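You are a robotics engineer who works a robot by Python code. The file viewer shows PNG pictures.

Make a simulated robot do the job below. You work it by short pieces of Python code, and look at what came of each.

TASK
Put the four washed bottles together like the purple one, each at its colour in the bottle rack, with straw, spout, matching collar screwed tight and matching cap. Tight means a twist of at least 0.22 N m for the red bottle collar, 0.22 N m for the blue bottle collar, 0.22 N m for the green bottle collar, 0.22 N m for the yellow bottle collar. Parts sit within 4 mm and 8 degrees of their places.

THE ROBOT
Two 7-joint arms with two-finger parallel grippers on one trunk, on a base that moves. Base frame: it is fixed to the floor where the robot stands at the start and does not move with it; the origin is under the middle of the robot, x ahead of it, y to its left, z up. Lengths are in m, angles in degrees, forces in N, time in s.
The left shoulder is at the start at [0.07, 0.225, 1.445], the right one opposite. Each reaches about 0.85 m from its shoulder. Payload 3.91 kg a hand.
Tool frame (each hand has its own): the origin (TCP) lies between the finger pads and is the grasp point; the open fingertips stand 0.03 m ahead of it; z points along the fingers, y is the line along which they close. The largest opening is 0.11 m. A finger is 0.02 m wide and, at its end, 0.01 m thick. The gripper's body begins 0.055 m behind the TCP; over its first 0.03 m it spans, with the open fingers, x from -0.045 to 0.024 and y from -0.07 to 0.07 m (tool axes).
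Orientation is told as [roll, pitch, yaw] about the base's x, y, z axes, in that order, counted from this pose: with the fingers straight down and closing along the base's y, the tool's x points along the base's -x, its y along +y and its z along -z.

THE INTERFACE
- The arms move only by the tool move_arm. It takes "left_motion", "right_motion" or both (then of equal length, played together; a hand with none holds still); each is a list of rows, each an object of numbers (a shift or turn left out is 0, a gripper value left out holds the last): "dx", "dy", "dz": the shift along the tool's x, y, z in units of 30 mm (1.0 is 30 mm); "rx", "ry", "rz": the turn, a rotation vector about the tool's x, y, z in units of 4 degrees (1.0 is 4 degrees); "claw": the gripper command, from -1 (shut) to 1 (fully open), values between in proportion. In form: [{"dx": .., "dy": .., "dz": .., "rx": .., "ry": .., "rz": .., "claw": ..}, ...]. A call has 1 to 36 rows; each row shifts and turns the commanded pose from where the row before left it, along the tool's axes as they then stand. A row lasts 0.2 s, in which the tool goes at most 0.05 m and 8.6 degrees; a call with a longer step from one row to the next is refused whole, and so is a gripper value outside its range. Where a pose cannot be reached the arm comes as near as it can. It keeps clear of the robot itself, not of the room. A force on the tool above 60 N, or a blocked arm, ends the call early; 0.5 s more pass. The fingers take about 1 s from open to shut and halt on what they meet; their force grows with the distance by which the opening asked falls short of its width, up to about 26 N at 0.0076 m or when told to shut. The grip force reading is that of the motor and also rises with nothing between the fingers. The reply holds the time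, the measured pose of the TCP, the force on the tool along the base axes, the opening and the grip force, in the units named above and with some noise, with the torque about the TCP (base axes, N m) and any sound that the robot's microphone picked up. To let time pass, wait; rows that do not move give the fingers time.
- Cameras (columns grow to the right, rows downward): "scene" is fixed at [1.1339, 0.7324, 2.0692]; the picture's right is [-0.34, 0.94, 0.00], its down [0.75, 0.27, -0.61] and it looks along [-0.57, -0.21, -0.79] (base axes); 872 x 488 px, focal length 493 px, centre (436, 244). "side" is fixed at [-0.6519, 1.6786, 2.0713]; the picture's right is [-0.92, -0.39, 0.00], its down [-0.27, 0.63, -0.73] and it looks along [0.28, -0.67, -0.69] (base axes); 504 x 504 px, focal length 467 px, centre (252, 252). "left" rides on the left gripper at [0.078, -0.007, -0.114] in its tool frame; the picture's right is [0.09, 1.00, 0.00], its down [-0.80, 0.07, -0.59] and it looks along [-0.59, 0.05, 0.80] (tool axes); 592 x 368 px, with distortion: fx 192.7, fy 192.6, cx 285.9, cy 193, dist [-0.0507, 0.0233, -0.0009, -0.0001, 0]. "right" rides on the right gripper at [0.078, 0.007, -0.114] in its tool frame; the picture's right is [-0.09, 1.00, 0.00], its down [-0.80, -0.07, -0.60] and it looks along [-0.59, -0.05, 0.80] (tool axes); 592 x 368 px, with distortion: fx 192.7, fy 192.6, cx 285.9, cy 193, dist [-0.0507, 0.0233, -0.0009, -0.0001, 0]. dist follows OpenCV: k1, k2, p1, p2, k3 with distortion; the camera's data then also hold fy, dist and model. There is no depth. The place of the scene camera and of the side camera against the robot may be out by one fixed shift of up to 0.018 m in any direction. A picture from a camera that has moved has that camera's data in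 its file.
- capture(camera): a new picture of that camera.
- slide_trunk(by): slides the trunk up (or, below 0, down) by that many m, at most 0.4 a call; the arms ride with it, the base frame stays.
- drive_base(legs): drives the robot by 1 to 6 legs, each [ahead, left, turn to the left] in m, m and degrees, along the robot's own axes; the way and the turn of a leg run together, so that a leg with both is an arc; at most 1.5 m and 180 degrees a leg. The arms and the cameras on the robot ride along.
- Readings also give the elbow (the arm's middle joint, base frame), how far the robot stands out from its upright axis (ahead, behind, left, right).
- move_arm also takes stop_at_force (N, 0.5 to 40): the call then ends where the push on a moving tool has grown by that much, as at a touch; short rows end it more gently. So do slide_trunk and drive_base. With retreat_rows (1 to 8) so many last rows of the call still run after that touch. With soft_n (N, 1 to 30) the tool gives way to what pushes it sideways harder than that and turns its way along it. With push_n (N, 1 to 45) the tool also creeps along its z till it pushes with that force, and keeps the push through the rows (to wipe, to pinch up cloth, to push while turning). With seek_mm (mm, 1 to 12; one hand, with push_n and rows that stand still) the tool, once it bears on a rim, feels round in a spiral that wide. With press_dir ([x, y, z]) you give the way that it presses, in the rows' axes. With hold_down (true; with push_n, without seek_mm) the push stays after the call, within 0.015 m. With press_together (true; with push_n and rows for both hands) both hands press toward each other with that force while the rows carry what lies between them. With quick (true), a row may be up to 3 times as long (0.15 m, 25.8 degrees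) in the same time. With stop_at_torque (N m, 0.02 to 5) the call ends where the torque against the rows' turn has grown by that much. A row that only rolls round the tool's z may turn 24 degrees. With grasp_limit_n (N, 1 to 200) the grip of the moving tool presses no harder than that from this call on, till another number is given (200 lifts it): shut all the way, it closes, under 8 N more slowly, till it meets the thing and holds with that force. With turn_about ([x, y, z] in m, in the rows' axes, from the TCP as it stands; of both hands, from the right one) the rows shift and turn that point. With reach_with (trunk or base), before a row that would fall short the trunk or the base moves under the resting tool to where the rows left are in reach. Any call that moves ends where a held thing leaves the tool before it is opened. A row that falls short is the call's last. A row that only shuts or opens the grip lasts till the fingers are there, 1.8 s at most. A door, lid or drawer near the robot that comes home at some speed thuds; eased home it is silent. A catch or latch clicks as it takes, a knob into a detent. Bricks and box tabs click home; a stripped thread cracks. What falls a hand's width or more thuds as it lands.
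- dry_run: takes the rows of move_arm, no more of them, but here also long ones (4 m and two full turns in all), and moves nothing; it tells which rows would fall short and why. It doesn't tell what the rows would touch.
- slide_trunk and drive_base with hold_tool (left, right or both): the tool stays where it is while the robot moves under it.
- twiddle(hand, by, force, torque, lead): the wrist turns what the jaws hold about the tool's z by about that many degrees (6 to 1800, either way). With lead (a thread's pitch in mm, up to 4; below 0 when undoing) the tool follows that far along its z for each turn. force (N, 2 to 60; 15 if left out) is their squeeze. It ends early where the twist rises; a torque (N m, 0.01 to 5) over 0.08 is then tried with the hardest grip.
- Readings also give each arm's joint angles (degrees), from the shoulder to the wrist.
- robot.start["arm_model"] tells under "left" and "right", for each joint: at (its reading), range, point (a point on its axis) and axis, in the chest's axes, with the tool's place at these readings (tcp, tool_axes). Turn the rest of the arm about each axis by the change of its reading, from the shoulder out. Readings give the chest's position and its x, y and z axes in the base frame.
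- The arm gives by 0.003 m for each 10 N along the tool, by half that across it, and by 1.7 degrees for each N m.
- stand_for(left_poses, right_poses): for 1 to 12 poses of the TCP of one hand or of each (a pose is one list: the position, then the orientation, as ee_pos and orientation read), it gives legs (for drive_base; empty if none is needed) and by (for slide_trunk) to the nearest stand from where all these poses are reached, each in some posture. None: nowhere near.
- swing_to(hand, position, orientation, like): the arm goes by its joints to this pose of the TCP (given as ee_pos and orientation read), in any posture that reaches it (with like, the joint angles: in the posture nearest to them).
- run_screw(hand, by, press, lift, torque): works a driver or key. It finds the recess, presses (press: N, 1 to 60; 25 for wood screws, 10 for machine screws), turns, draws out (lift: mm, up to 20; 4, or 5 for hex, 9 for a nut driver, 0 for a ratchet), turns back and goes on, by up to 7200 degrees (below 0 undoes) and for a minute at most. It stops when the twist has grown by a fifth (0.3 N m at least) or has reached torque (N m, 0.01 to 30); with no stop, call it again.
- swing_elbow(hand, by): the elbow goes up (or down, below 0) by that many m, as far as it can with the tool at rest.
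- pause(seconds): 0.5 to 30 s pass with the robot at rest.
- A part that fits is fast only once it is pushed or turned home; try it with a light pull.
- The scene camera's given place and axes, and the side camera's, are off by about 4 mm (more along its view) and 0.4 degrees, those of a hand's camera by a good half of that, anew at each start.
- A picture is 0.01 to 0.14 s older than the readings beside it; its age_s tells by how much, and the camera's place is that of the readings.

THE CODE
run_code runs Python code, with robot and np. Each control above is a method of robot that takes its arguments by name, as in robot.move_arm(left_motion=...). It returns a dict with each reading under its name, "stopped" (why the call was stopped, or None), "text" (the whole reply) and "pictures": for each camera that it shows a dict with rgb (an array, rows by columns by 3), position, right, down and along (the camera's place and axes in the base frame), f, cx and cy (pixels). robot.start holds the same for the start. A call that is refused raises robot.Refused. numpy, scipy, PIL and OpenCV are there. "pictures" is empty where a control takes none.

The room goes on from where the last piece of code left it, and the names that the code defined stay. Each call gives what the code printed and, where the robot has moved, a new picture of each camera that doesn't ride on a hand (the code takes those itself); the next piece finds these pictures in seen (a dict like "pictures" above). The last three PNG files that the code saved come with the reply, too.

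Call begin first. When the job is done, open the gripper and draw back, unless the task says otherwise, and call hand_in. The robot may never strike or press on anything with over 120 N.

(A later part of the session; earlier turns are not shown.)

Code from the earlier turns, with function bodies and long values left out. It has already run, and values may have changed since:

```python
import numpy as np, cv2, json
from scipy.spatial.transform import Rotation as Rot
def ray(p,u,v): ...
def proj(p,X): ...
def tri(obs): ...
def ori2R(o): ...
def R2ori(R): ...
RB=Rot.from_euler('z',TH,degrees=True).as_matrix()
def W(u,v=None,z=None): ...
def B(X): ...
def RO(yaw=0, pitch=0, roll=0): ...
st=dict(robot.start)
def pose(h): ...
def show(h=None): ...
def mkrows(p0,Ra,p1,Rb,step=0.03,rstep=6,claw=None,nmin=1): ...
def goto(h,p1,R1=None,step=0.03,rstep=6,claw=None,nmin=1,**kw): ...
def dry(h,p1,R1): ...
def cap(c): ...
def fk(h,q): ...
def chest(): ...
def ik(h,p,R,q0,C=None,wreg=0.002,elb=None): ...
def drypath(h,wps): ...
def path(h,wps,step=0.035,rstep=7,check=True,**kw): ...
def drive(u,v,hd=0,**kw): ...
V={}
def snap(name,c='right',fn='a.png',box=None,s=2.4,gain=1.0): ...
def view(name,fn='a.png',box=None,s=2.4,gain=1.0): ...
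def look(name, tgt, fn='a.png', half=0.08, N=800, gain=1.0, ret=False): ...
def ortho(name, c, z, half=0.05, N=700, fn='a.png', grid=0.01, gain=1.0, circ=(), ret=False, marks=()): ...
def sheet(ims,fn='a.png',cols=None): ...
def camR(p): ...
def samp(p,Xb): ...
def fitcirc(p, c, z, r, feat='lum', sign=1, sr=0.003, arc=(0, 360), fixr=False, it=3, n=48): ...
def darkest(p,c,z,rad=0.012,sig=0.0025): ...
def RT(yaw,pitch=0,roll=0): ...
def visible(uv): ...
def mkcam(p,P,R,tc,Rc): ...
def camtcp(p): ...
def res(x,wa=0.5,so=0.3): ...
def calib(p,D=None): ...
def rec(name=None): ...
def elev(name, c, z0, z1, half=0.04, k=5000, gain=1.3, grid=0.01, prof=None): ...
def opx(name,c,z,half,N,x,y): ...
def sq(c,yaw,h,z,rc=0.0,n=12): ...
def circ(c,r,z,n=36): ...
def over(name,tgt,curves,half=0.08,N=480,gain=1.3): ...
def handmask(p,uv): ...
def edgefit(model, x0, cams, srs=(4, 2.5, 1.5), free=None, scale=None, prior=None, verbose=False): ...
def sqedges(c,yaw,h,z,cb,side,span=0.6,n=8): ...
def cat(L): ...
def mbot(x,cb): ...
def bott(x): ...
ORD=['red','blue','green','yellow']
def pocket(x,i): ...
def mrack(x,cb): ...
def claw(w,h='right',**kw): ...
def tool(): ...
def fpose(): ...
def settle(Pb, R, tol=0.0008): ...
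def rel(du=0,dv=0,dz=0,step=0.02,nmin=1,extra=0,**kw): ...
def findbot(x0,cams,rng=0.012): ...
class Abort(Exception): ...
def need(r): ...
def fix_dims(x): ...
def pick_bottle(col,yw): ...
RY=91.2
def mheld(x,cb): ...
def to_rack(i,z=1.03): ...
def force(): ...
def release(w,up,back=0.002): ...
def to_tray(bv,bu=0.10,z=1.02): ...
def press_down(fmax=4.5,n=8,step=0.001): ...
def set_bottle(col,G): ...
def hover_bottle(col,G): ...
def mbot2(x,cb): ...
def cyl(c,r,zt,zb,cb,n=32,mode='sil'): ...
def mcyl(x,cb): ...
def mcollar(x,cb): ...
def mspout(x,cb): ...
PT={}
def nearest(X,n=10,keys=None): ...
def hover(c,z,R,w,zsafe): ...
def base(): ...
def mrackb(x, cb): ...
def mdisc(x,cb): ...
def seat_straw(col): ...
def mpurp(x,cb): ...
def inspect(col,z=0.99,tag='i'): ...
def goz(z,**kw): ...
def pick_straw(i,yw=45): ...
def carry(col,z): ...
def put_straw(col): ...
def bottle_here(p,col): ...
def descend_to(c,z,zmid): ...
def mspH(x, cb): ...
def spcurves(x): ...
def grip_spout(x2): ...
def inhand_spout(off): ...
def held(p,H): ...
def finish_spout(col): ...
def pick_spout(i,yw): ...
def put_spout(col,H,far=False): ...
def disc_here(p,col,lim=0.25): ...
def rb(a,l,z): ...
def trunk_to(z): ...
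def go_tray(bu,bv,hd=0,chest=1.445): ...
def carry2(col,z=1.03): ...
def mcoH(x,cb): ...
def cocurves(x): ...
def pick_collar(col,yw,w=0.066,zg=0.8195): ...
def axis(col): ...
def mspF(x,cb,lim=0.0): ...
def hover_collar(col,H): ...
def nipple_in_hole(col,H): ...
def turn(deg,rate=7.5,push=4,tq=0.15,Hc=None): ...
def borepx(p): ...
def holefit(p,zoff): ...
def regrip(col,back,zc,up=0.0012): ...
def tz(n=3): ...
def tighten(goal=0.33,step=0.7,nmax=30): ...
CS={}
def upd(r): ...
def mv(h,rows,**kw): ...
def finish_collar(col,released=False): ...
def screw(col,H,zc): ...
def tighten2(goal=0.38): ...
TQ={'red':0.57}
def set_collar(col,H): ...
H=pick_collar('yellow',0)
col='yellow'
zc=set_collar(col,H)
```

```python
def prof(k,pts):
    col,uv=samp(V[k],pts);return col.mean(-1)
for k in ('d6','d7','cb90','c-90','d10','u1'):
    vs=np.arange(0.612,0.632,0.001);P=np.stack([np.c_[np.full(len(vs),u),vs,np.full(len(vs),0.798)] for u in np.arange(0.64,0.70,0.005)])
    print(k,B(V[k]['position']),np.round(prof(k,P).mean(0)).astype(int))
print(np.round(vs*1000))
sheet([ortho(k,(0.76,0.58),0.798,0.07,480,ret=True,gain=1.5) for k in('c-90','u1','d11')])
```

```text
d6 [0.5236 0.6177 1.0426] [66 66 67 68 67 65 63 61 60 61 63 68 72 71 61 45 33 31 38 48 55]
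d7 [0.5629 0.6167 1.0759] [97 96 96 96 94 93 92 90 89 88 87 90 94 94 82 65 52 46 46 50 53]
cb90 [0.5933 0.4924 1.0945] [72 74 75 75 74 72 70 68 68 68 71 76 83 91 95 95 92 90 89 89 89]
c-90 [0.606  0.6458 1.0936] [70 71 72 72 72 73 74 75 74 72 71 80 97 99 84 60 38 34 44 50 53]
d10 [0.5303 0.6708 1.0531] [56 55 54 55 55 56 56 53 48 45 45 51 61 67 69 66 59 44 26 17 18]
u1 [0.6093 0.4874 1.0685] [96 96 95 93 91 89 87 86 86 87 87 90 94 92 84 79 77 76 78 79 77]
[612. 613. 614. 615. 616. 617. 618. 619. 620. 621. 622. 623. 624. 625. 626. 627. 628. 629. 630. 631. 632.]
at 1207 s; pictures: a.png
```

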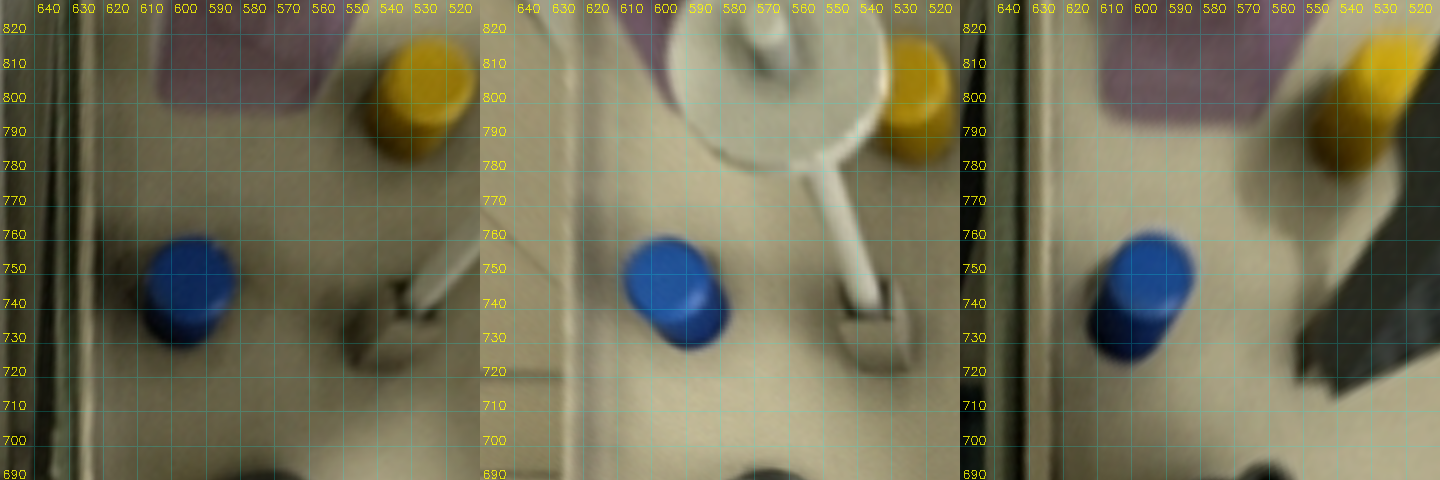

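```python
p=V['w2']
def toolpt(p,u,v,xp):
    o,d=ray(p,u,v);o=p['R'].T@(o-p['tcp']);d=p['R'].T@d;return (o+d*(xp-o[0])/d[0])*1000
for uv in ((711,304),(730,304),(738,310),(756,336),(776,338),(800,368),(432,326),(414,328),(406,335),(388,364),(372,368),(316,448)):print(uv,toolpt(p,uv[0]/2-0.25,uv[1]/2-0.25,0.01))
def box(x0,x1,y0,y1,z0,z1,s=0.004):
    g=[np.linspace(a,b,max(2,int(np.ceil((b-a)/s))+1)) for a,b in((x0,x1),(y0,y1),(z0,z1))]
    P=np.stack(np.meshgrid(*g,indexing='ij'),-1).reshape(-1,3)
    return P[(np.isin(P[:,0],[x0,x1]))|(np.isin(P[:,1],[y0,y1]))|(np.isin(P[:,2],[z0,z1]))]
def handpts(w):
    Fg=np.vstack([box(-.01,.01,w/2,w/2+.0105,.015,.031,.003),box(-.01,.01,w/2,w/2+.017,-.055,.015)]);Fg=np.vstack([Fg,Fg*[1,-1,1]])
    sph=np.random.RandomState(0).randn(300,3);sph/=np.linalg.norm(sph,axis=1,keepdims=True)
    Bd=np.vstack([box(-.045,.024,-.07,.07,-.085,-.055,.008),box(-.05,.04,-.075,.075,-.125,-.085,.01),sph*.065+[0,0,-.19],sph*.03+[.085,.007,-.12]])
    return Fg,Bd
def dbox(P,lo,hi): return np.linalg.norm(np.maximum(np.maximum(np.array(lo)-P,P-np.array(hi)),0),axis=1)
def dcyl(P,c,r,z0,z1): return np.hypot(np.maximum(np.linalg.norm(P[:,:2]-c[:2],axis=1)-r,0),np.maximum(np.maximum(z0-P[:,2],P[:,2]-z1),0))
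def clear(P,skip):
    pc=np.array([0.8305,0.578])
    D={'purple':np.minimum.reduce([dbox(P,[*(pc-.027),.78],[*(pc+.027),.90]),dcyl(P,pc,.026,.9,.928),dcyl(P,pc,.013,.9,.957)]),
       'wall':np.maximum(0.930-P[:,0],0),'shelf':dbox(P,[.775,-.3,1.0],[.94,.187,1.05]),
       'rim':np.minimum.reduce([dbox(P,[.44,.623,.7],[.9,.627,.798]),dbox(P,[.44,.185,.7],[.9,.189,.798]),dbox(P,[.886,.18,.7],[.89,.63,.798])]),
       'holders':np.minimum.reduce([dbox(P,[.725,v-.009,.7],[.743,v+.009,.81]) for v in(.277,.363,.449,.535)])}
    return {k:float(v.min()) for k,v in D.items()}
def capgrip(c,yaw,th,zt=0.027):
    R=RO(yaw,-th);Rb=RB.T@R
    low=(0.031-zt)*np.cos(np.radians(th))+0.01*np.sin(np.radians(th))
    zc=max(0.7865+low,0.792);return np.array([c[0],c[1],zc])-Rb[:,2]*zt,R
Fg,Bd=handpts(0.033)
for col in ORD:
    c=PT['cap'+col];res_=[]
    for yaw in range(-100,101,10):
        for th in (0,10,15,20,25,30):
            T,R=capgrip(c,yaw,th);Rb=RB.T@R
            a=clear(T+Fg@Rb.T,col);b=clear(T+Bd@Rb.T,col)
            res_.append((round(min(min(a.values())*4,min(b.values()),0.025)-th*1e-4,4),yaw,th,round(min(a.values()),4),min(a,key=a.get),round(min(b.values()),4),min(b,key=b.get)))
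    print(col);[print('  ',r) for r in sorted(res_,reverse=True)[:6]]
```

```text
(711, 304) [10.     56.51   27.1291]
(730, 304) [10.     63.5457 25.8785]
(738, 310) [10.     64.7039 20.256 ]
(756, 336) [10.     63.7741  0.1693]
(776, 338) [10.     69.5488 -2.0546]
(800, 368) [ 10.      69.013  -19.9632]
(432, 326) [ 10.     -55.6838  27.3727]
(414, 328) [ 10.     -63.1666  26.9441]
(406, 335) [ 10.     -64.5237  21.2642]
(388, 364) [ 10.     -63.4867  -0.0059]
(372, 368) [ 10.     -68.6105  -1.8715]
(316, 448) [ 10.     -67.5456 -40.9051]
red
   (0.023, -80, 20, 0.0101, 'rim', 0.0356, 'wall')
   (0.023, -90, 20, 0.0146, 'rim', 0.036, 'wall')
   (0.0225, -80, 25, 0.0101, 'rim', 0.0375, 'wall')
   (0.0225, -90, 25, 0.0146, 'rim', 0.036, 'wall')
   (0.0221, -70, 20, 0.006, 'rim', 0.0333, 'shelf')
   (0.022, -80, 30, 0.0102, 'rim', 0.0393, 'wall')
blue
   (0.0095, -60, 25, 0.003, 'rim', 0.0135, 'purple')
   (0.0092, -70, 30, 0.0035, 'rim', 0.0122, 'purple')
   (0.0064, -60, 30, 0.0024, 'rim', 0.0217, 'purple')
   (0.0054, -50, 15, 0.0017, 'rim', 0.0069, 'purple')
   (0.0034, -60, 20, 0.0035, 'rim', 0.0054, 'purple')
   (0.0032, 0, 0, 0.0008, 'rim', 0.0073, 'purple')
green
   (0.0208, 0, 10, 0.0055, 'rim', 0.0299, 'wall')
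   (0.0197, 0, 15, 0.0053, 'rim', 0.0378, 'wall')
   (0.0189, 0, 20, 0.0052, 'rim', 0.0458, 'wall')
   (0.0185, 0, 25, 0.0052, 'rim', 0.0491, 'purple')
   (0.0184, 0, 30, 0.0053, 'rim', 0.0408, 'holders')
   (0.0027, 10, 10, 0.0009, 'rim', 0.0176, 'wall')
yellow
   (0.022, 90, 30, 0.0139, 'purple', 0.0266, 'purple')
   (0.022, 80, 30, 0.0169, 'purple', 0.0263, 'purple')
   (0.0219, 70, 30, 0.0144, 'purple', 0.0249, 'purple')
   (0.0202, 60, 30, 0.011, 'purple', 0.0232, 'purple')
   (0.0175, 50, 30, 0.0078, 'purple', 0.0205, 'purple')
   (0.0159, 90, 25, 0.0138, 'purple', 0.0184, 'purple')
at 1207 s; pictures: none, as the robot has not moved
```

```python
from scipy.spatial.transform import Slerp
def handpts(w):
    Fg=np.vstack([box(-.01,.01,w/2,w/2+.0095,.0,.031,.003),box(-.01,.01,w/2,w/2+.014,-.055,.0)]);Fg=np.vstack([Fg,Fg*[1,-1,1]])
    sph=np.random.RandomState(0).randn(300,3);sph/=np.linalg.norm(sph,axis=1,keepdims=True)
    Bd=np.vstack([box(-.045,.024,-.07,.07,-.085,-.055,.008),box(-.05,.04,-.075,.075,-.125,-.085,.01),sph*.065+[0,0,-.19],sph*.03+[.085,.007,-.12]])
    return Fg,Bd
def spath(wps,**kw):
    # path with a clearance check against the wall, shelf, rims, holders and purple bottle
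    Fg,Bd=handpts(st['right_grip_width']);p0,Ra=pose('right');worst=(9,None)
    for p1,R1 in wps:
        if R1 is None:R1=Ra
        sl=Slerp([0,1],Rot.from_matrix([Ra,R1]))
        for t in np.linspace(0.1,1,10):
            T=B(p0+(p1-p0)*t);Rb=RB.T@sl(t).as_matrix()
            a=clear(T+Fg@Rb.T,None);b=clear(T+Bd@Rb.T,None)
            for k,v in a.items():
                if v+0.008<worst[0]:worst=(v+0.008,k,'finger',T)
            for k,v in b.items():
                if v<worst[0]:worst=(v,k,'body',T)
        p0,Ra=p1,R1
    if worst[0]<0.012:raise Abort('clearance %s'%(worst,))
    return path('right',wps,**kw)
CP=np.array([0,0,0.0123,0.8025,0.784])
def capcurves(x,zb=0.784): return [circ(x,0.0123,zb),circ(x,0.0123,zb+0.0185)]
def moveto(Tb,R,**kw):
    p=rec();return mv('right',mkrows(p['tcp'],p['R'],W(Tb),R,kw.pop('step',0.01)),**kw)
def lean_pick(col,yaw,th,off=(0,0),via=()):
    x=CP.copy();x[:2]=PT['cap'+col][:2];T,R=capgrip(x,yaw,th);zb=(RB.T@R)[:,2]
    if abs(st['right_grip_width']-0.033)>0.002:claw(0.033)
    Th=T-zb*0.045
    spath(list(via)+[(W(Th-zb*0.02),R),(W(Th),R)]);p=settle(Th,R);V['pre']=p
    x2,e,n=edgefit(mcyl,x,[p],free=[0,1],srs=(2.5,1.5));print('check',x2[:2]-x[:2],round(e,2),n)
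    im=over(p,(*x[:2],0.795),capcurves(x2),half=0.04,N=400,gain=1.5);sheet([im],'b.png')
    if np.linalg.norm(x2[:2]-x[:2])>0.003 or e>0.45:raise Abort('cap moved')
    T,R=capgrip(0.5*(x2[:2]+x[:2])+off,yaw,th)
    need(moveto(T-zb*0.022,R,stop_at_force=2.5));need(moveto(T-zb*0.0,R,step=0.004,stop_at_force=2.5));g=rec('g0');print('at',B(g['tcp'])-T)
    claw(0.0);print('w',st['right_grip_width'],st['right_wrist_force']);g1=rec('g1')
    sheet([im]+[over(q,(*x[:2],0.795),capcurves(x2),half=0.04,N=400,gain=1.5) for q in(g,g1)],'b.png')
    if not 0.021<st['right_grip_width']<0.028:raise Abort('width')
    need(rel(du=-zb[0]*0.012,dv=-zb[1]*0.012,dz=0.045,step=0.008,stop_at_force=4));g2=rec('g2')
    sheet([im]+[over(q,(*x[:2],0.795),capcurves(x2),half=0.04,N=400,gain=1.5) for q in(g,g2)],'b.png')
    return B(g1['tcp'])[2],R
def lean_put(c,zg,R,via=()):
    zb=(RB.T@R)[:,2];T=np.array([c[0]-zb[0]*0.027,c[1]-zb[1]*0.027,zg])
    spath(list(via)+[(W(T+[0,0,0.045]),R),(W(T+[0,0,0.008]),R)]);settle(T+[0,0,0.006],R)
    r=rel(dz=-0.012,step=0.001,stop_at_force=2);print('down at',tool()[0]-T)
    if not r['stopped']:raise Abort('no touch')
    claw(0.04);need(rel(du=-zb[0]*0.06,dv=-zb[1]*0.06,dz=-zb[2]*0.06,step=0.012))
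go_tray(0.135,0.53,45,1.36)
spath([(W(0.70,0.44,0.93),RO(90)),(W(0.78,0.40,0.89),RO(60)),(W(0.81,0.41,0.89),RO(0,-10))]);show('right')
zg,R=lean_pick('green',0,15);show('right')
```

```text
right B [0.5903 0.6637 0.9475] ori [ -0.1   0.  135.5] F [-0.1, 0.3, 0.4] T [0.04, -0.03, -0.04] w 0.11 gf 0.1 q [-2.3, -10.6, 13.5, 109.4, -34.2, -107.3, -71.8]
  t 1218.4 base [0.1321 0.5291] 44.8 chest z 1.3592 stopped None
right B [0.8103 0.4111 0.8876] ori [ 0.2 -9.7  0.1] F [0.2, 0.4, -1.0] T [-0.02, 0.04, -0.04] w 0.11 gf 0.0 q [9.6, 6.4, 44.2, 83.0, 19.6, -84.2, -19.6]
  t 1224.0 base [0.1321 0.5291] 44.8 chest z 1.3596 stopped None
check [0.0001 0.    ] 0.17 29
at [ 0.0001  0.0008 -0.    ]
w 0.0234 [0.3, 0.1, -0.7]
right B [0.8603 0.4277 0.8634] ori [  0.3 -14.8  -0.4] F [-0.1, 0.7, -0.2] T [0.0, -0.03, 0.02] w 0.0234 gf 26.0 q [16.8, 8.9, 44.9, 69.9, 16.9, -72.2, -17.6]
  t 1232.3 base [0.1321 0.5291] 44.8 chest z 1.3596 stopped None
at 1232 s; pictures: scene, side, b.png
```

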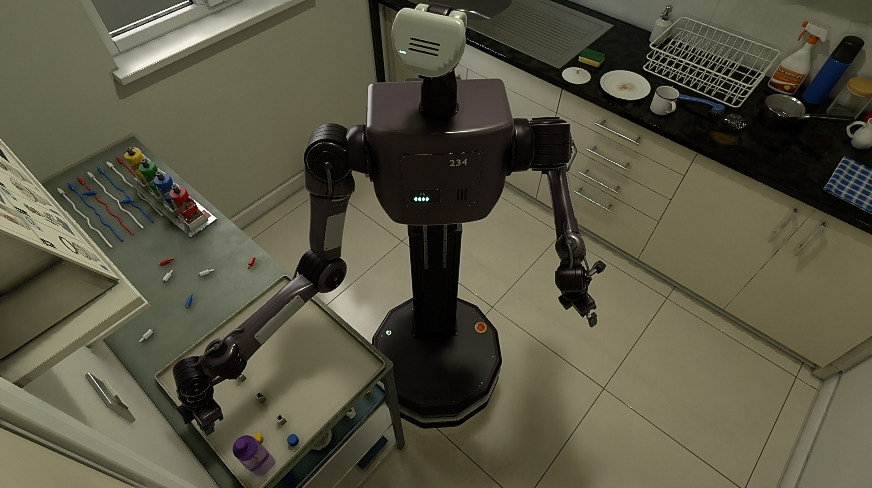

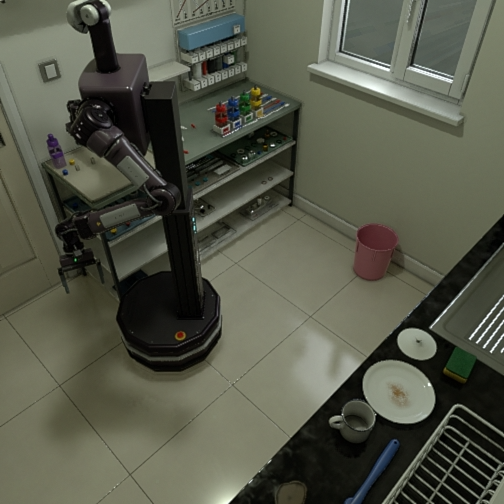

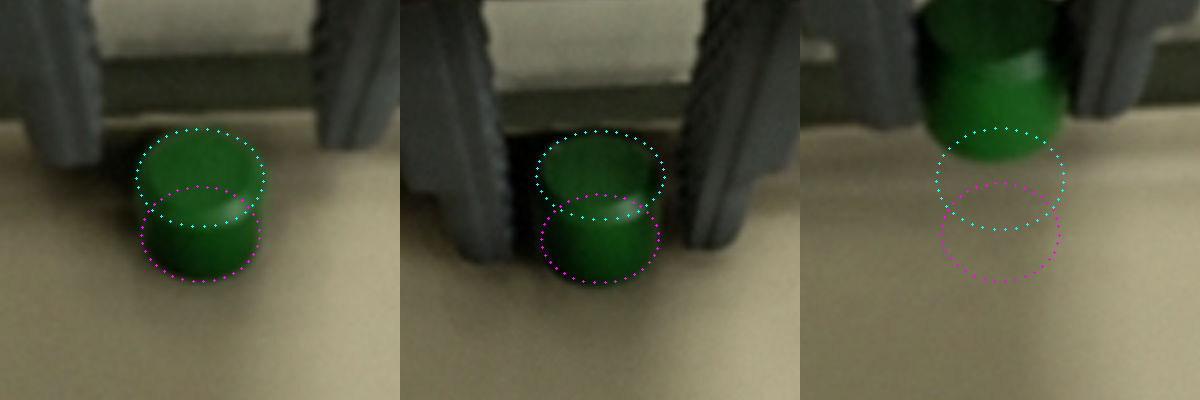

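```python
SPOT=(0.81,0.38)
def mcapH(x,cb):
    P,T,U=cyl(x[:2],0.0123,x[2]+0.0185,x[2],cb,48);d=cb[:2]-x[:2];d/=np.linalg.norm(d)
    return P,T,np.abs((P[:,:2]-x[:2])@d/0.0123)>0.45
def pick_cap(c,yw=85):
    x=CP.copy();x[:2]=c;R=RO(yw)
    spath([(W(c[0],c[1],0.875),R)]);p=settle((c[0],c[1],0.865),R);V['pre']=p
    x2,e,n=edgefit(mcyl,x,[p],free=[0,1],srs=(4,2.5,1.5));print('check',x2[:2]-x[:2],round(e,2),n)
    sheet([over(p,(*c,0.795),capcurves(x2),half=0.04,N=400,gain=1.5)],'b.png')
    if np.linalg.norm(x2[:2]-x[:2])>0.005 or e>0.45:raise Abort('cap moved')
    g=descend_to(x2,0.8190,0.842)
    claw(0.0);g1=rec('g1');print('w',st['right_grip_width'],st['right_wrist_force'])
    if not 0.021<st['right_grip_width']<0.028:raise Abort('width')
    need(rel(dz=0.05,step=0.01,stop_at_force=5));g2=rec('g2');ims=[];Hs=[]
    off=0.5*(B(g['tcp'])[2]+B(g1['tcp'])[2])-0.784
    for q in (g,g1,g2):
        T=B(q['tcp']);xs,e,n=edgefit(mcapH,[T[0],T[1],T[2]-off],[q],free=[0,1],srs=(2.5,1.5));Hs.append(q['R'].T@W(xs-T));print(Hs[-1]*1000,round(e,2),n)
        ims.append(over(q,xs+[0,0,0.01],capcurves(xs,xs[2]),half=0.03,N=400,gain=1.5))
    sheet(ims,'b.png');H=(Hs[1]+Hs[2])/2;H[1]=0.0003;return H
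lean_put(SPOT,zg,R)
H=pick_cap(SPOT);print(H)
```

```text
STOP: stopped in row 11 (right hand): the force on the tool changed by as much as
down at [ 0.0001 -0.0003  0.0009]
check [-0.0021 -0.0002] 0.08 32
at [0.8073 0.3791 0.8179]
w 0.0236 [-0.2, 0.5, 0.0]
[-0.086  -0.8386 34.1807] 0.11 32
[-0.0977  0.1656 34.1837] 0.22 34
[-0.2058  0.2501 34.1839] 0.21 34
[-0.0002  0.0003  0.0342]
at 1250 s; pictures: scene, side, b.png
```

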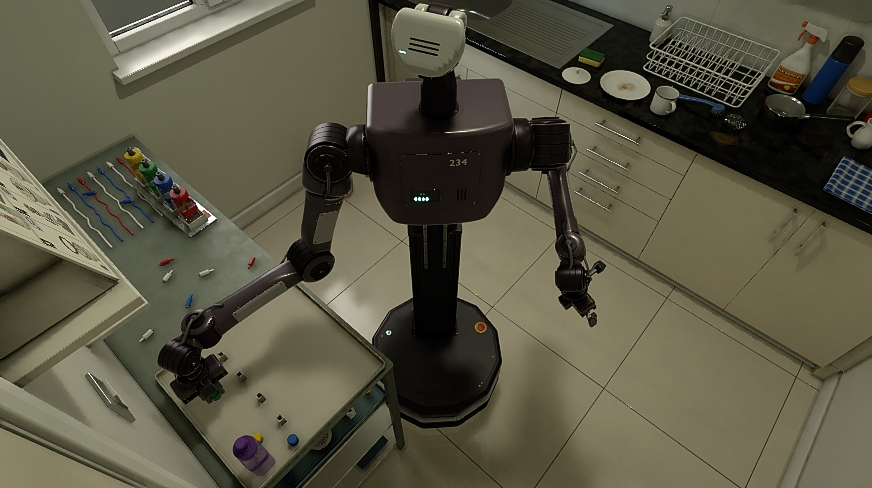

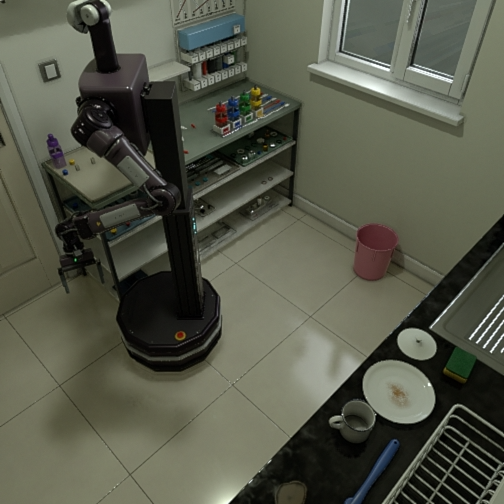

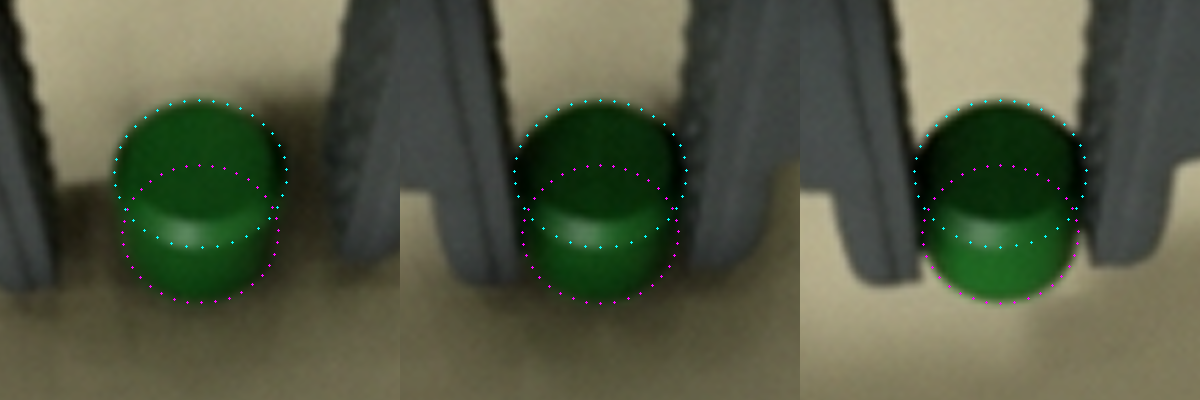

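```python
def mcolN(x,cb):
    P,T,U=cyl(x[:2],0.0248,0.9335,0.9105,cb,72);d=cb[:2]-x[:2];d/=np.linalg.norm(d)
    P2,T2,U2=cyl(x[:2],0.0108,0.9335,0,cb,32,'near')
    return cat([(P,T,((P[:,:2]-x[:2])@d/0.0248>-0.1)),(P2,T2,((P2[:,:2]-x[:2])@d/0.0108>0.4))])
def hover_cap(col,H):
    c=carry2(col,1.045);c=CS[col][3:5];R=RO(RY)
    p=settle((*c,1.045),R);V['h0']=p;h=held(p,H)
    cb,r,e=fitcirc(p,darkest(p,c,0.9587,0.004,0.002),0.9587,0.0042,lambda c:c.mean(-1),1,0.0015)
    xc0,e2,n=edgefit(mcolN,CS[col][:2],[p],srs=(2.5,1.5));xh,e3,n=edgefit(mcapH,h,[p],free=[0,1],srs=(2,1.5))
    print('bore',cb-c,round(r,4),round(e,2),'collar-bore',xc0-cb,round(e2,2),'capfit-held',xh-h,round(e3,2))
    im=over(p,(*c,0.955),[circ(cb,0.0042,0.9587,12),circ(xc0,0.0248,0.9105),circ(h,0.0123,h[2])],half=0.04,N=400,gain=1.4);sheet([im])
    if np.linalg.norm(cb-c)>0.0035 or abs(r-0.0043)>0.0008:raise Abort('bore')
    d=cb-h[:2];need(rel(du=d[0],dv=d[1],dz=0.965-h[2],step=0.01,stop_at_force=2))
    p=rec('h1');h=held(p,H);xc1,e2,n=edgefit(mcolN,xc0,[p],srs=(2,1.5));d=xc1+(cb-xc0)-h[:2];print('corr',d,round(e2,2),h)
    im2=over(p,(*c,0.955),[circ(xc1,0.0248,0.9105),circ(h,0.0123,h[2])],half=0.04,N=400,gain=1.4);sheet([im,im2])
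    if np.linalg.norm(d)>0.003:raise Abort('corr')
    rel(du=d[0]*0.8,dv=d[1]*0.7,dz=-0.002)
    r=rel(dz=-0.024,step=0.0008,stop_at_force=2.5);p=rec('h2');h=held(p,H);print('touch',h,np.round(B(st['right_wrist_force']),1))
    sheet([im,im2,over(p,(*c,0.955),[circ(xc1,0.0248,0.9105)],half=0.04,N=400,gain=1.4)]);return h
path('right',[(W(0.80,0.385,0.90),None),(W(0.68,0.43,0.93),RO(90))])
col='green';h=hover_cap(col,H)
```

```text
off target by 0.0037 0.4
bore [-0.0001 -0.0005] 0.0041 0.01 collar-bore [-0.0004 -0.0006] 0.56 capfit-held [0.0002 0.0002 0.    ] 0.21
corr [0.0004 0.    ] 0.46 [ 0.5159 -0.394   0.965 ]
NEW KEY heard snap
STOP: stopped in row 29 (right hand): the force on the tool changed by as much as
touch [ 0.5158 -0.3935  0.9414] [-0.7 -0.7  1.3]
at 1274 s; pictures: scene, side, a.png
```

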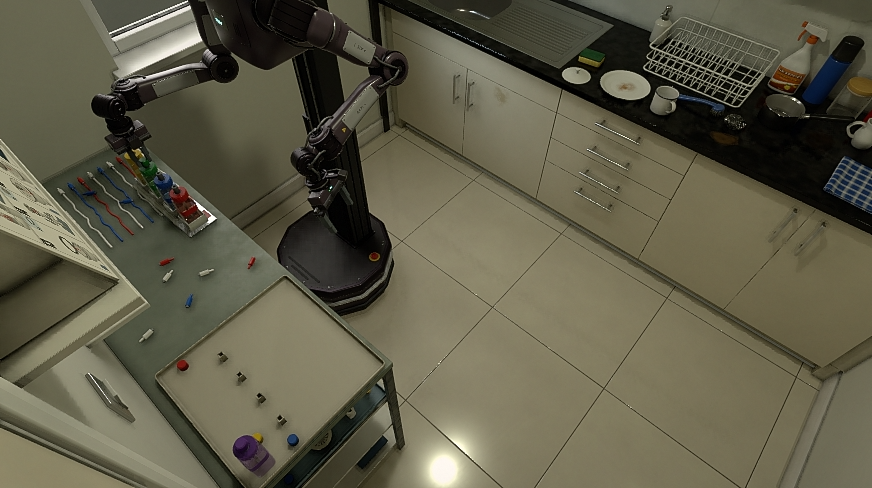

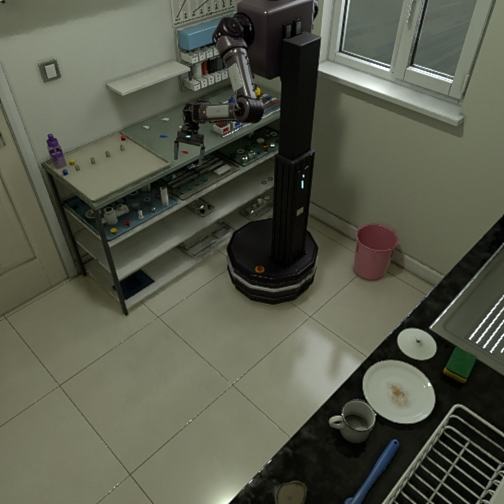

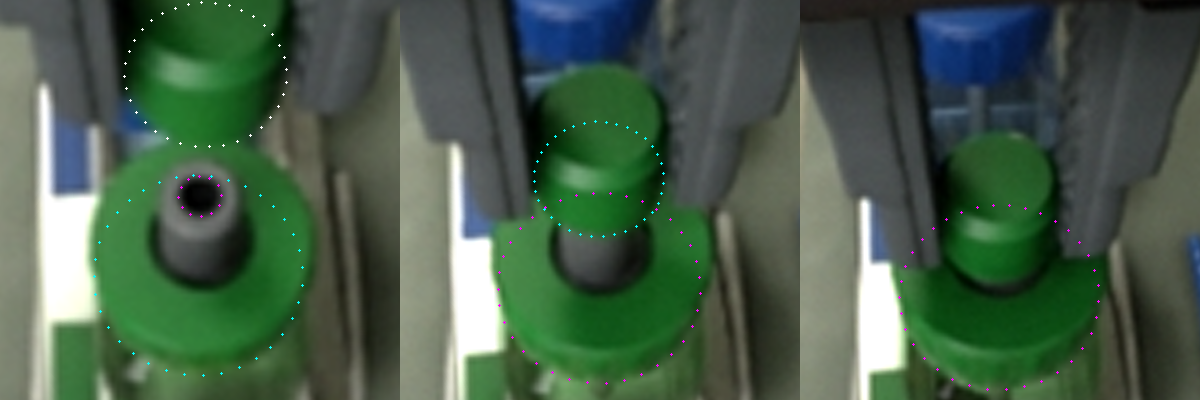

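```python
def collar_rel(p):
    # depth of the collar's near lower edge in the hand picture
    g=p['rgb'][120:175,281:289].astype(float).mean(1);return g
def finish_cap(col,H):
    for k in range(8):
        rel(dz=-0.001);f,t=force();print('  z %.4f'%tool()[0][2],np.round(f,1),end=';')
        if f[2]>11:break
    print()
    for k in range(8):
        rel(dz=0.001);f,t=force()
        if f[2]<1.5:break
    pa=rec('p0');rel(dz=0.005,step=0.001);pb=rec('p1');f,t=force();print('lifted',B(pb['tcp'])[2]-B(pa['tcp'])[2],f)
    out=[]
    for q in(pa,pb):
        T=held(q,H);x,e,n=edgefit(lambda x,cb:(lambda P,Tn,U:(P+[0,0,x[2]],Tn,U))(*mcolN(x,cb)),[*T[:2],T[2]-0.9414],[q],free=[2],srs=(3,2,1.5));out.append(T[2]-0.9335-x[2])
    print('gap cap-collar before/after lift',np.round(out,4))
    sheet([q['rgb'][110:220,230:340].repeat(4,0).repeat(4,1) for q in(pa,pb)],'b.png')
    r=rel(dz=-0.010,step=0.001,stop_at_force=3);print('set down',held(rec(),H))
    if not r['stopped']:raise Abort('no touch')
    press_down(3,4);rel(dz=0.0015)
    claw(0.042);need(rel(dz=0.05));claw(0.11)
    c=CS[col][3:5];L=inspect(col,1.03)
    x,e,n=edgefit(lambda x,cb:cat([cyl(x[:2],0.0123,x[2],0,cb,32,'far'),cyl(x[3:5],0.0248,x[5]+0.023,x[5],cb,48)]),[*c,0.96,*CS[col][:3]],L,srs=(2.5,1.5));print('CAP',x,round(e,2))
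    sheet([over(p,(*c,0.945),[circ(x,0.0123,x[2]),circ(x[3:5],0.0248,x[5])],half=0.045,N=350) for p in L],'c.png')
finish_cap(col,H)
```

```text
z 0.9760 [-0.5  0.1  3.7];  z 0.9760 [-0.4 -0.5  2.9];  z 0.9760 [-0.2  0.2  4.8];  z 0.9765 [-1.2 -0.   8.3];  z 0.9764 [-1.6  0.1  9. ];  z 0.9764 [-1.4  0.6 11.4];
lifted 0.0039783098956058804 [ 0.1917  1.1503 -0.3   ]
gap cap-collar before/after lift [0.0051 0.0098]
STOP: stopped in row 9 (right hand): the force on the tool changed by as much as 
set down [ 0.5163 -0.3941  0.9415]
pressed [ 0.5172 -0.3948  0.9777] [-0.4257  0.2622  5.3   ] [-0.0093 -0.0037  0.    ]
CAP [ 0.5153 -0.3952  0.9615  0.5157 -0.396   0.9125] 0.22
at 1299 s; pictures: scene, side, b.png, c.png
```

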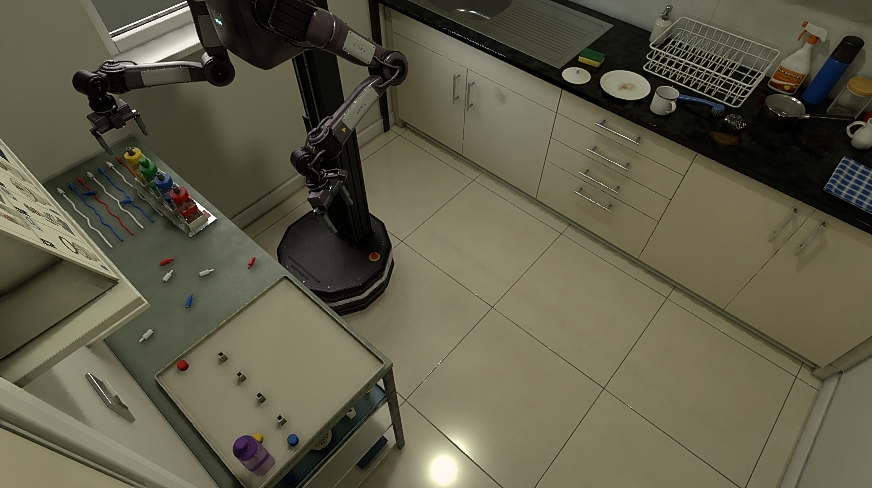

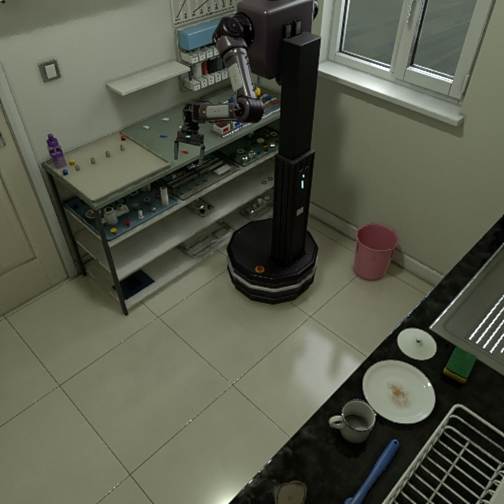

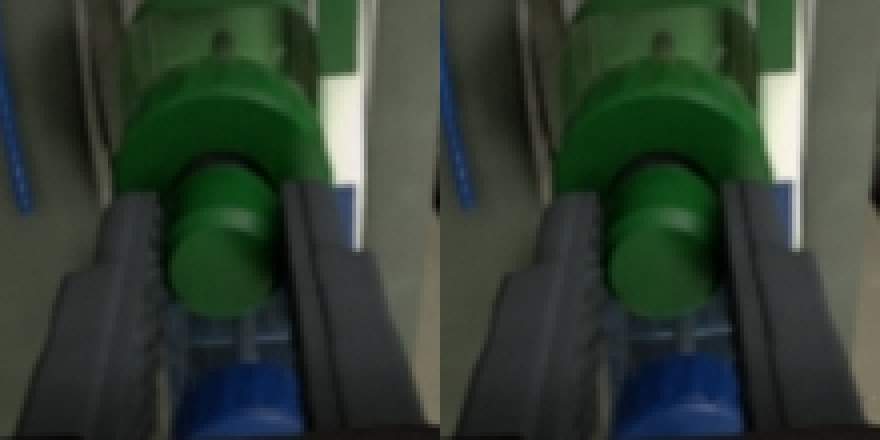

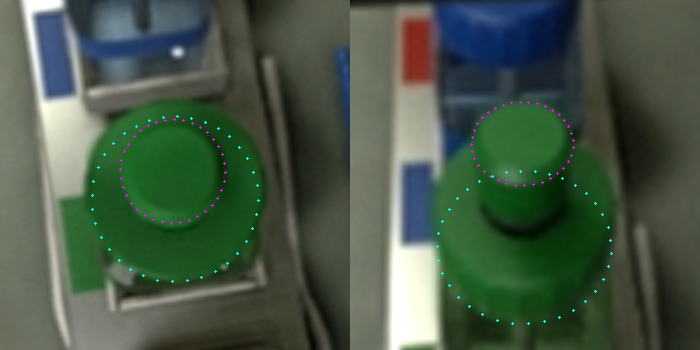

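```python
def shift(pa,pb,box=(262,118,312,154)):
    a,b=[q['rgb'][box[1]:box[3],box[0]:box[2]].astype(np.float32).mean(2) for q in(pa,pb)]
    M=np.eye(2,3,dtype=np.float32);cc,M=cv2.findTransformECC(a,b,M,cv2.MOTION_TRANSLATION,(3,100,1e-6),None,1);return M[:,2],cc
print('collar shift in picture on lift (px)',shift(V['p0'],V['p1']),'if left behind',proj(V['p0'],W(*CS['green'][:2],0.9335-0.004))-proj(V['p0'],W(*CS['green'][:2],0.9335)))
go_tray(0.135,0.55,45,1.36)
spath([(W(0.70,0.46,0.93),RO(90)),(W(0.78,0.44,0.89),RO(80)),(W(0.79,0.46,0.885),RO(80,-30))]);show('right')
zg,R=lean_pick('yellow',80,30);show('right')
```

```text
collar shift in picture on lift (px) (array([-0.1089, -0.1031], dtype=float32), 0.9933633671380927) if left behind [[-0.04   -1.9718]]
right B [0.5937 0.6922 0.9476] ori [ -0.3  -0.2 136.1] F [-0.4, -1.0, 0.8] T [0.0, 0.01, 0.01] w 0.1104 gf 0.1 q [-1.8, -9.7, 12.8, 108.5, -31.7, -106.8, -73.4]
  t 1309.4 base [0.1343 0.5524] 45.5 chest z 1.3618 stopped None
right B [0.7898 0.4605 0.8836] ori [  0.  -30.2  80.2] F [-0.2, 0.1, -1.3] T [0.0, 0.01, -0.01] w 0.1104 gf 0.1 q [29.3, 0.4, 85.0, 77.8, -23.3, -95.5, -91.9]
  t 1313.2 base [0.1343 0.5524] 45.5 chest z 1.3605 stopped None
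check [0.     0.0013] 0.36 32
at [ 0.001   0.0006 -0.001 ]
w 0.0239 [-1.0, -0.6, 0.5]
right B [0.801  0.5085 0.8631] ori [ -0.1 -29.7  80.1] F [0.3, 0.1, 0.0] T [0.0, -0.05, 0.03] w 0.0239 gf 26.4 q [27.9, -1.1, 78.6, 73.3, -21.9, -88.6, -87.4]
  t 1322.7 base [0.1343 0.5524] 45.5 chest z 1.3605 stopped None
at 1323 s; pictures: scene, side, b.png
```

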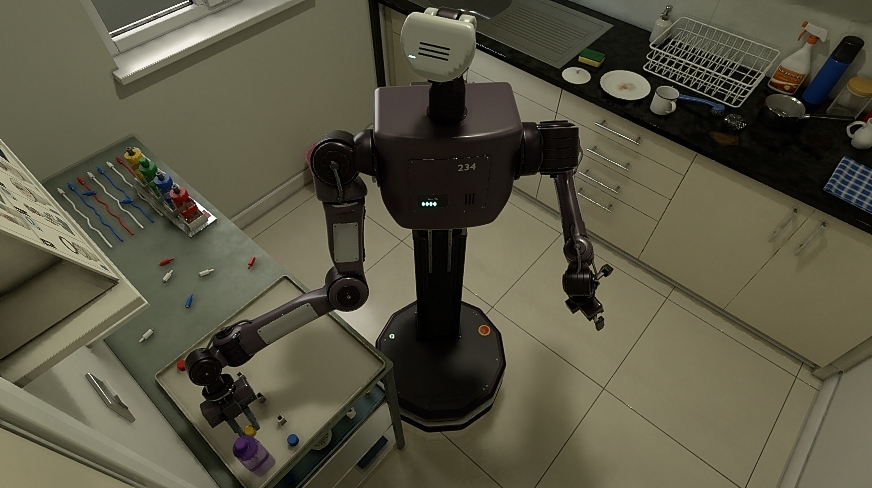

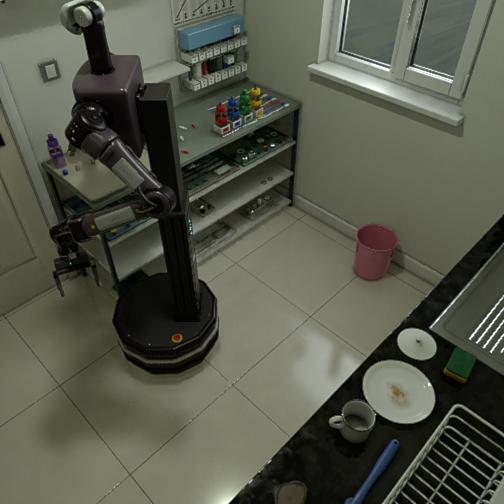

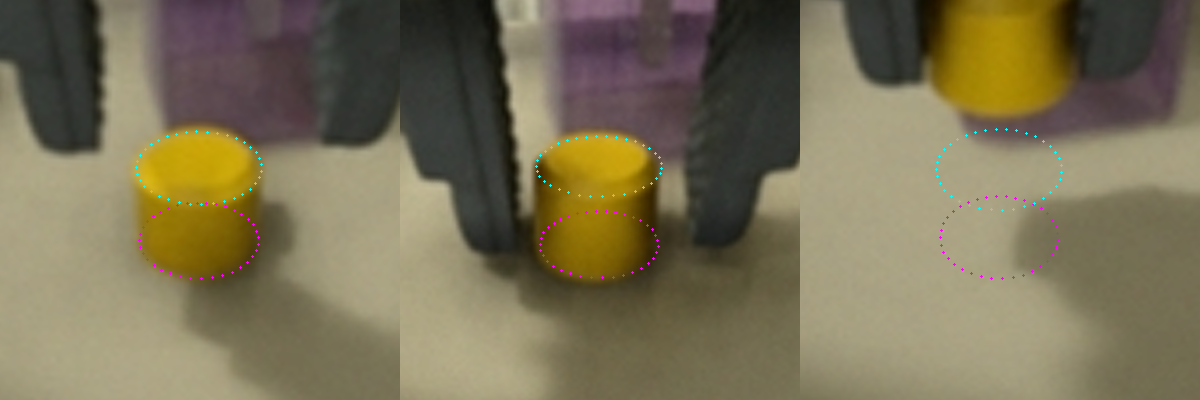

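```python
SPOT=(0.805,0.44)
lean_put(SPOT,zg,R)
H=pick_cap(SPOT);print(H);show('right')
```

```text
STOP: stopped in row 9 (right hand): the force on the tool changed by as much as 
down at [ 0.0008 -0.0011  0.0002]
check [-0.     -0.0012] 0.19 31
at [0.8055 0.4399 0.8207]
w 0.0241 [0.2, -0.4, 0.4]
[ 1.8487  0.6163 36.685 ] 0.1 32
[ 2.0851  0.4057 36.684 ] 0.21 33
[ 1.6719  0.1596 36.6871] 0.46 34
[0.0019 0.0003 0.0367]
right B [0.8053 0.4408 0.8706] ori [ 0.2 -0.4 84.7] F [-0.3, -0.3, -0.1] T [-0.01, 0.02, -0.02] w 0.0241 gf 26.1 q [11.2, 11.8, 48.2, 74.2, -17.8, -90.5, -70.7]
  t 1337.5 base [0.1343 0.5524] 45.5 chest z 1.3605 stopped None
at 1338 s; pictures: scene, side, b.png
```

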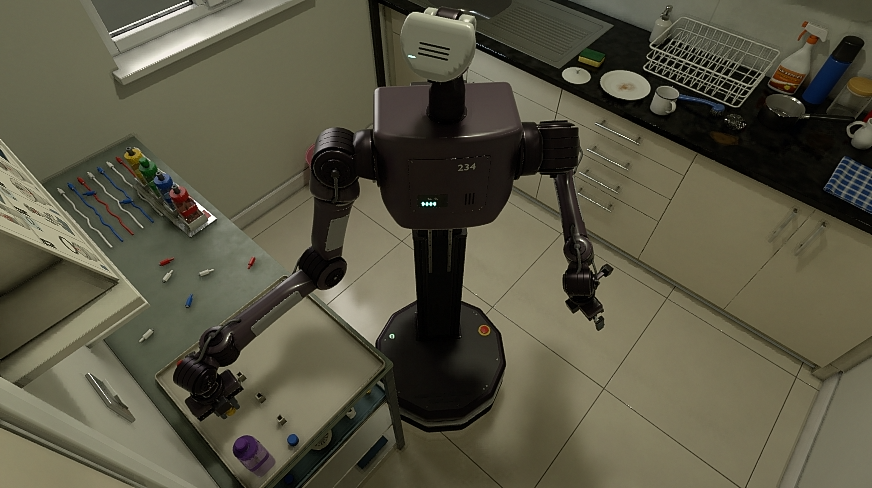

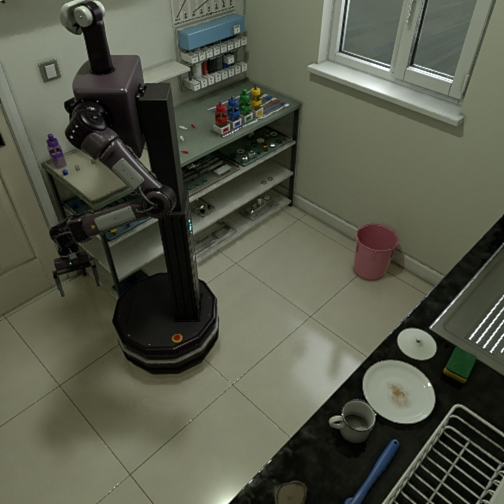

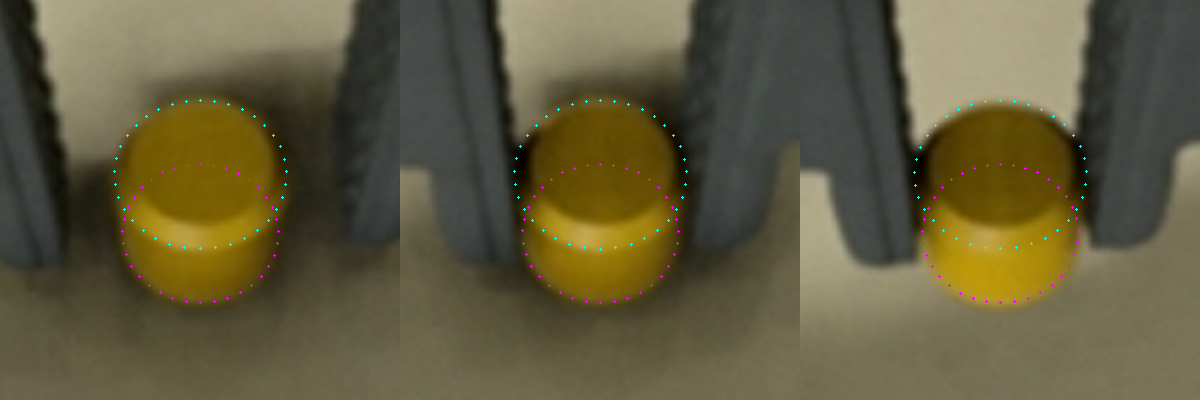

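```python
H[0]=0.002
def finish_cap(col,H):
    for k in range(9):
        rel(dz=-0.001);f,t=force();print('  z %.4f'%tool()[0][2],np.round(f,1),end=';')
        if f[2]>11:break
    print()
    for k in range(8):
        rel(dz=0.001);f,t=force()
        if f[2]<1.5:break
    pa=rec('p0');rel(dz=0.005,step=0.001);pb=rec('p1');f,t=force();s=shift(pa,pb);print('lifted',B(pb['tcp'])[2]-B(pa['tcp'])[2],f,'collar shift px',s)
    r=rel(dz=-0.010,step=0.001,stop_at_force=3);print('set down',held(rec(),H))
    if not r['stopped']:raise Abort('no touch')
    if abs(s[0][1])>0.8:raise Abort('cap not fast')
    press_down(3,4);rel(dz=0.0015)
    claw(0.042);need(rel(dz=0.05));claw(0.11)
    c=CS[col][3:5];L=inspect(col,1.03)
    x,e,n=edgefit(lambda x,cb:cat([cyl(x[:2],0.0123,x[2],0,cb,32,'far'),cyl(x[3:5],0.0248,x[5]+0.023,x[5],cb,48)]),[*c,0.96,*CS[col][:3]],L,srs=(2.5,1.5));print('CAP',x,round(e,2))
    sheet([over(p,(*c,0.945),[circ(x,0.0123,x[2]),circ(x[3:5],0.0248,x[5])],half=0.045,N=350) for p in L],'c.png')
path('right',[(W(0.795,0.44,0.90),None),(W(0.68,0.47,0.93),RO(90))])
col='yellow';h=hover_cap(col,H)
if h[2]<0.9435:finish_cap(col,H)
```

```text
bore [-0.001   0.0003] 0.0041 0.08 collar-bore [-0.0008  0.    ] 0.21 capfit-held [-0.0002  0.0001  0.    ] 0.41
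corr [ 0.0011 -0.0009] 0.2 [ 0.5172 -0.4845  0.9649]
STOP: stopped in row 13 (right hand): the force on the tool changed by as much as
touch [ 0.5197 -0.4857  0.9552] [ 0.1 -0.5 -1.2]
at 1359 s; pictures: scene, side, a.png
```

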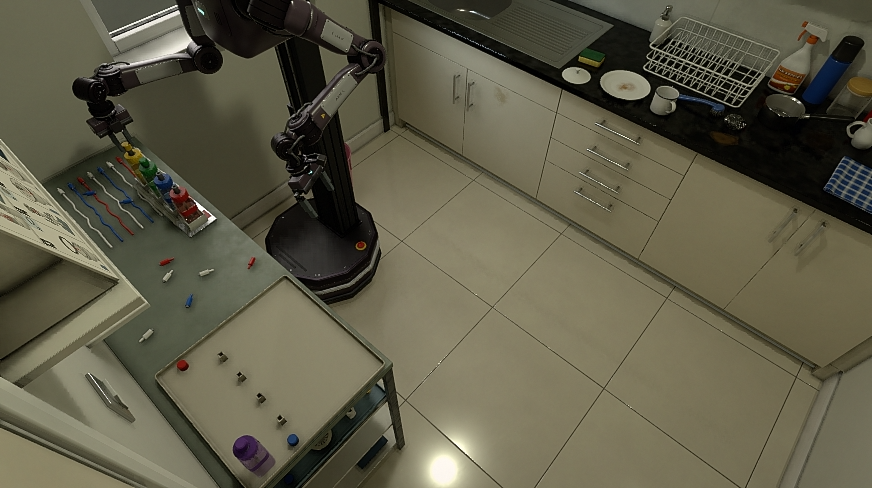

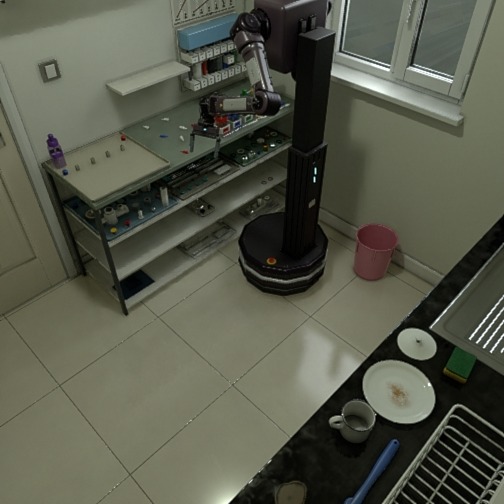

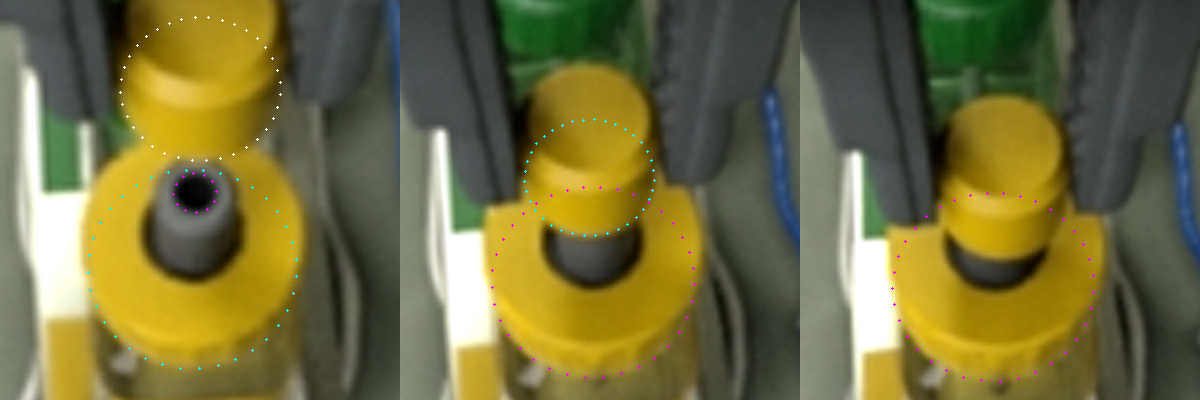

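```python
p=V['h2'];h=held(p,H);xc1,e2,n=edgefit(mcolN,CS[col][:2],[p],srs=(2,1.5));print('collar-held',xc1-h[:2],e2,edgefit(mcapH,h,[p],free=[0,1],srs=(2,1.5))[0]-h)
for k in range(6):
    rel(dz=-0.001);f,t=force();print('  z %.4f'%(tool()[0][2]-H[2]),np.round(f,1),np.round(t,2))
    if f[2]>5:break
```

```text
collar-held [-0.0015  0.0002] 0.2815081169689543 [-0.0002 -0.0001  0.    ]
  z 0.9540 [ 0.1  0.  -1. ] [-0.03  0.02  0.02]
  z 0.9532 [ 0.6  0.7 -0.3] [-0.03  0.02  0.03]
  z 0.9533 [-0.1  0.5 -1.3] [-0.02  0.05  0.03]
  z 0.9517 [ 0.1 -0.4  0.1] [-0.01  0.03  0.03]
  z 0.9503 [-0.   0.3  0.2] [-0.    0.01 -0.01]
  z 0.9489 [ 0.5 -0.4 -0.1] [ 0.01 -0.03 -0.01]
at 1365 s; pictures: scene, side
```

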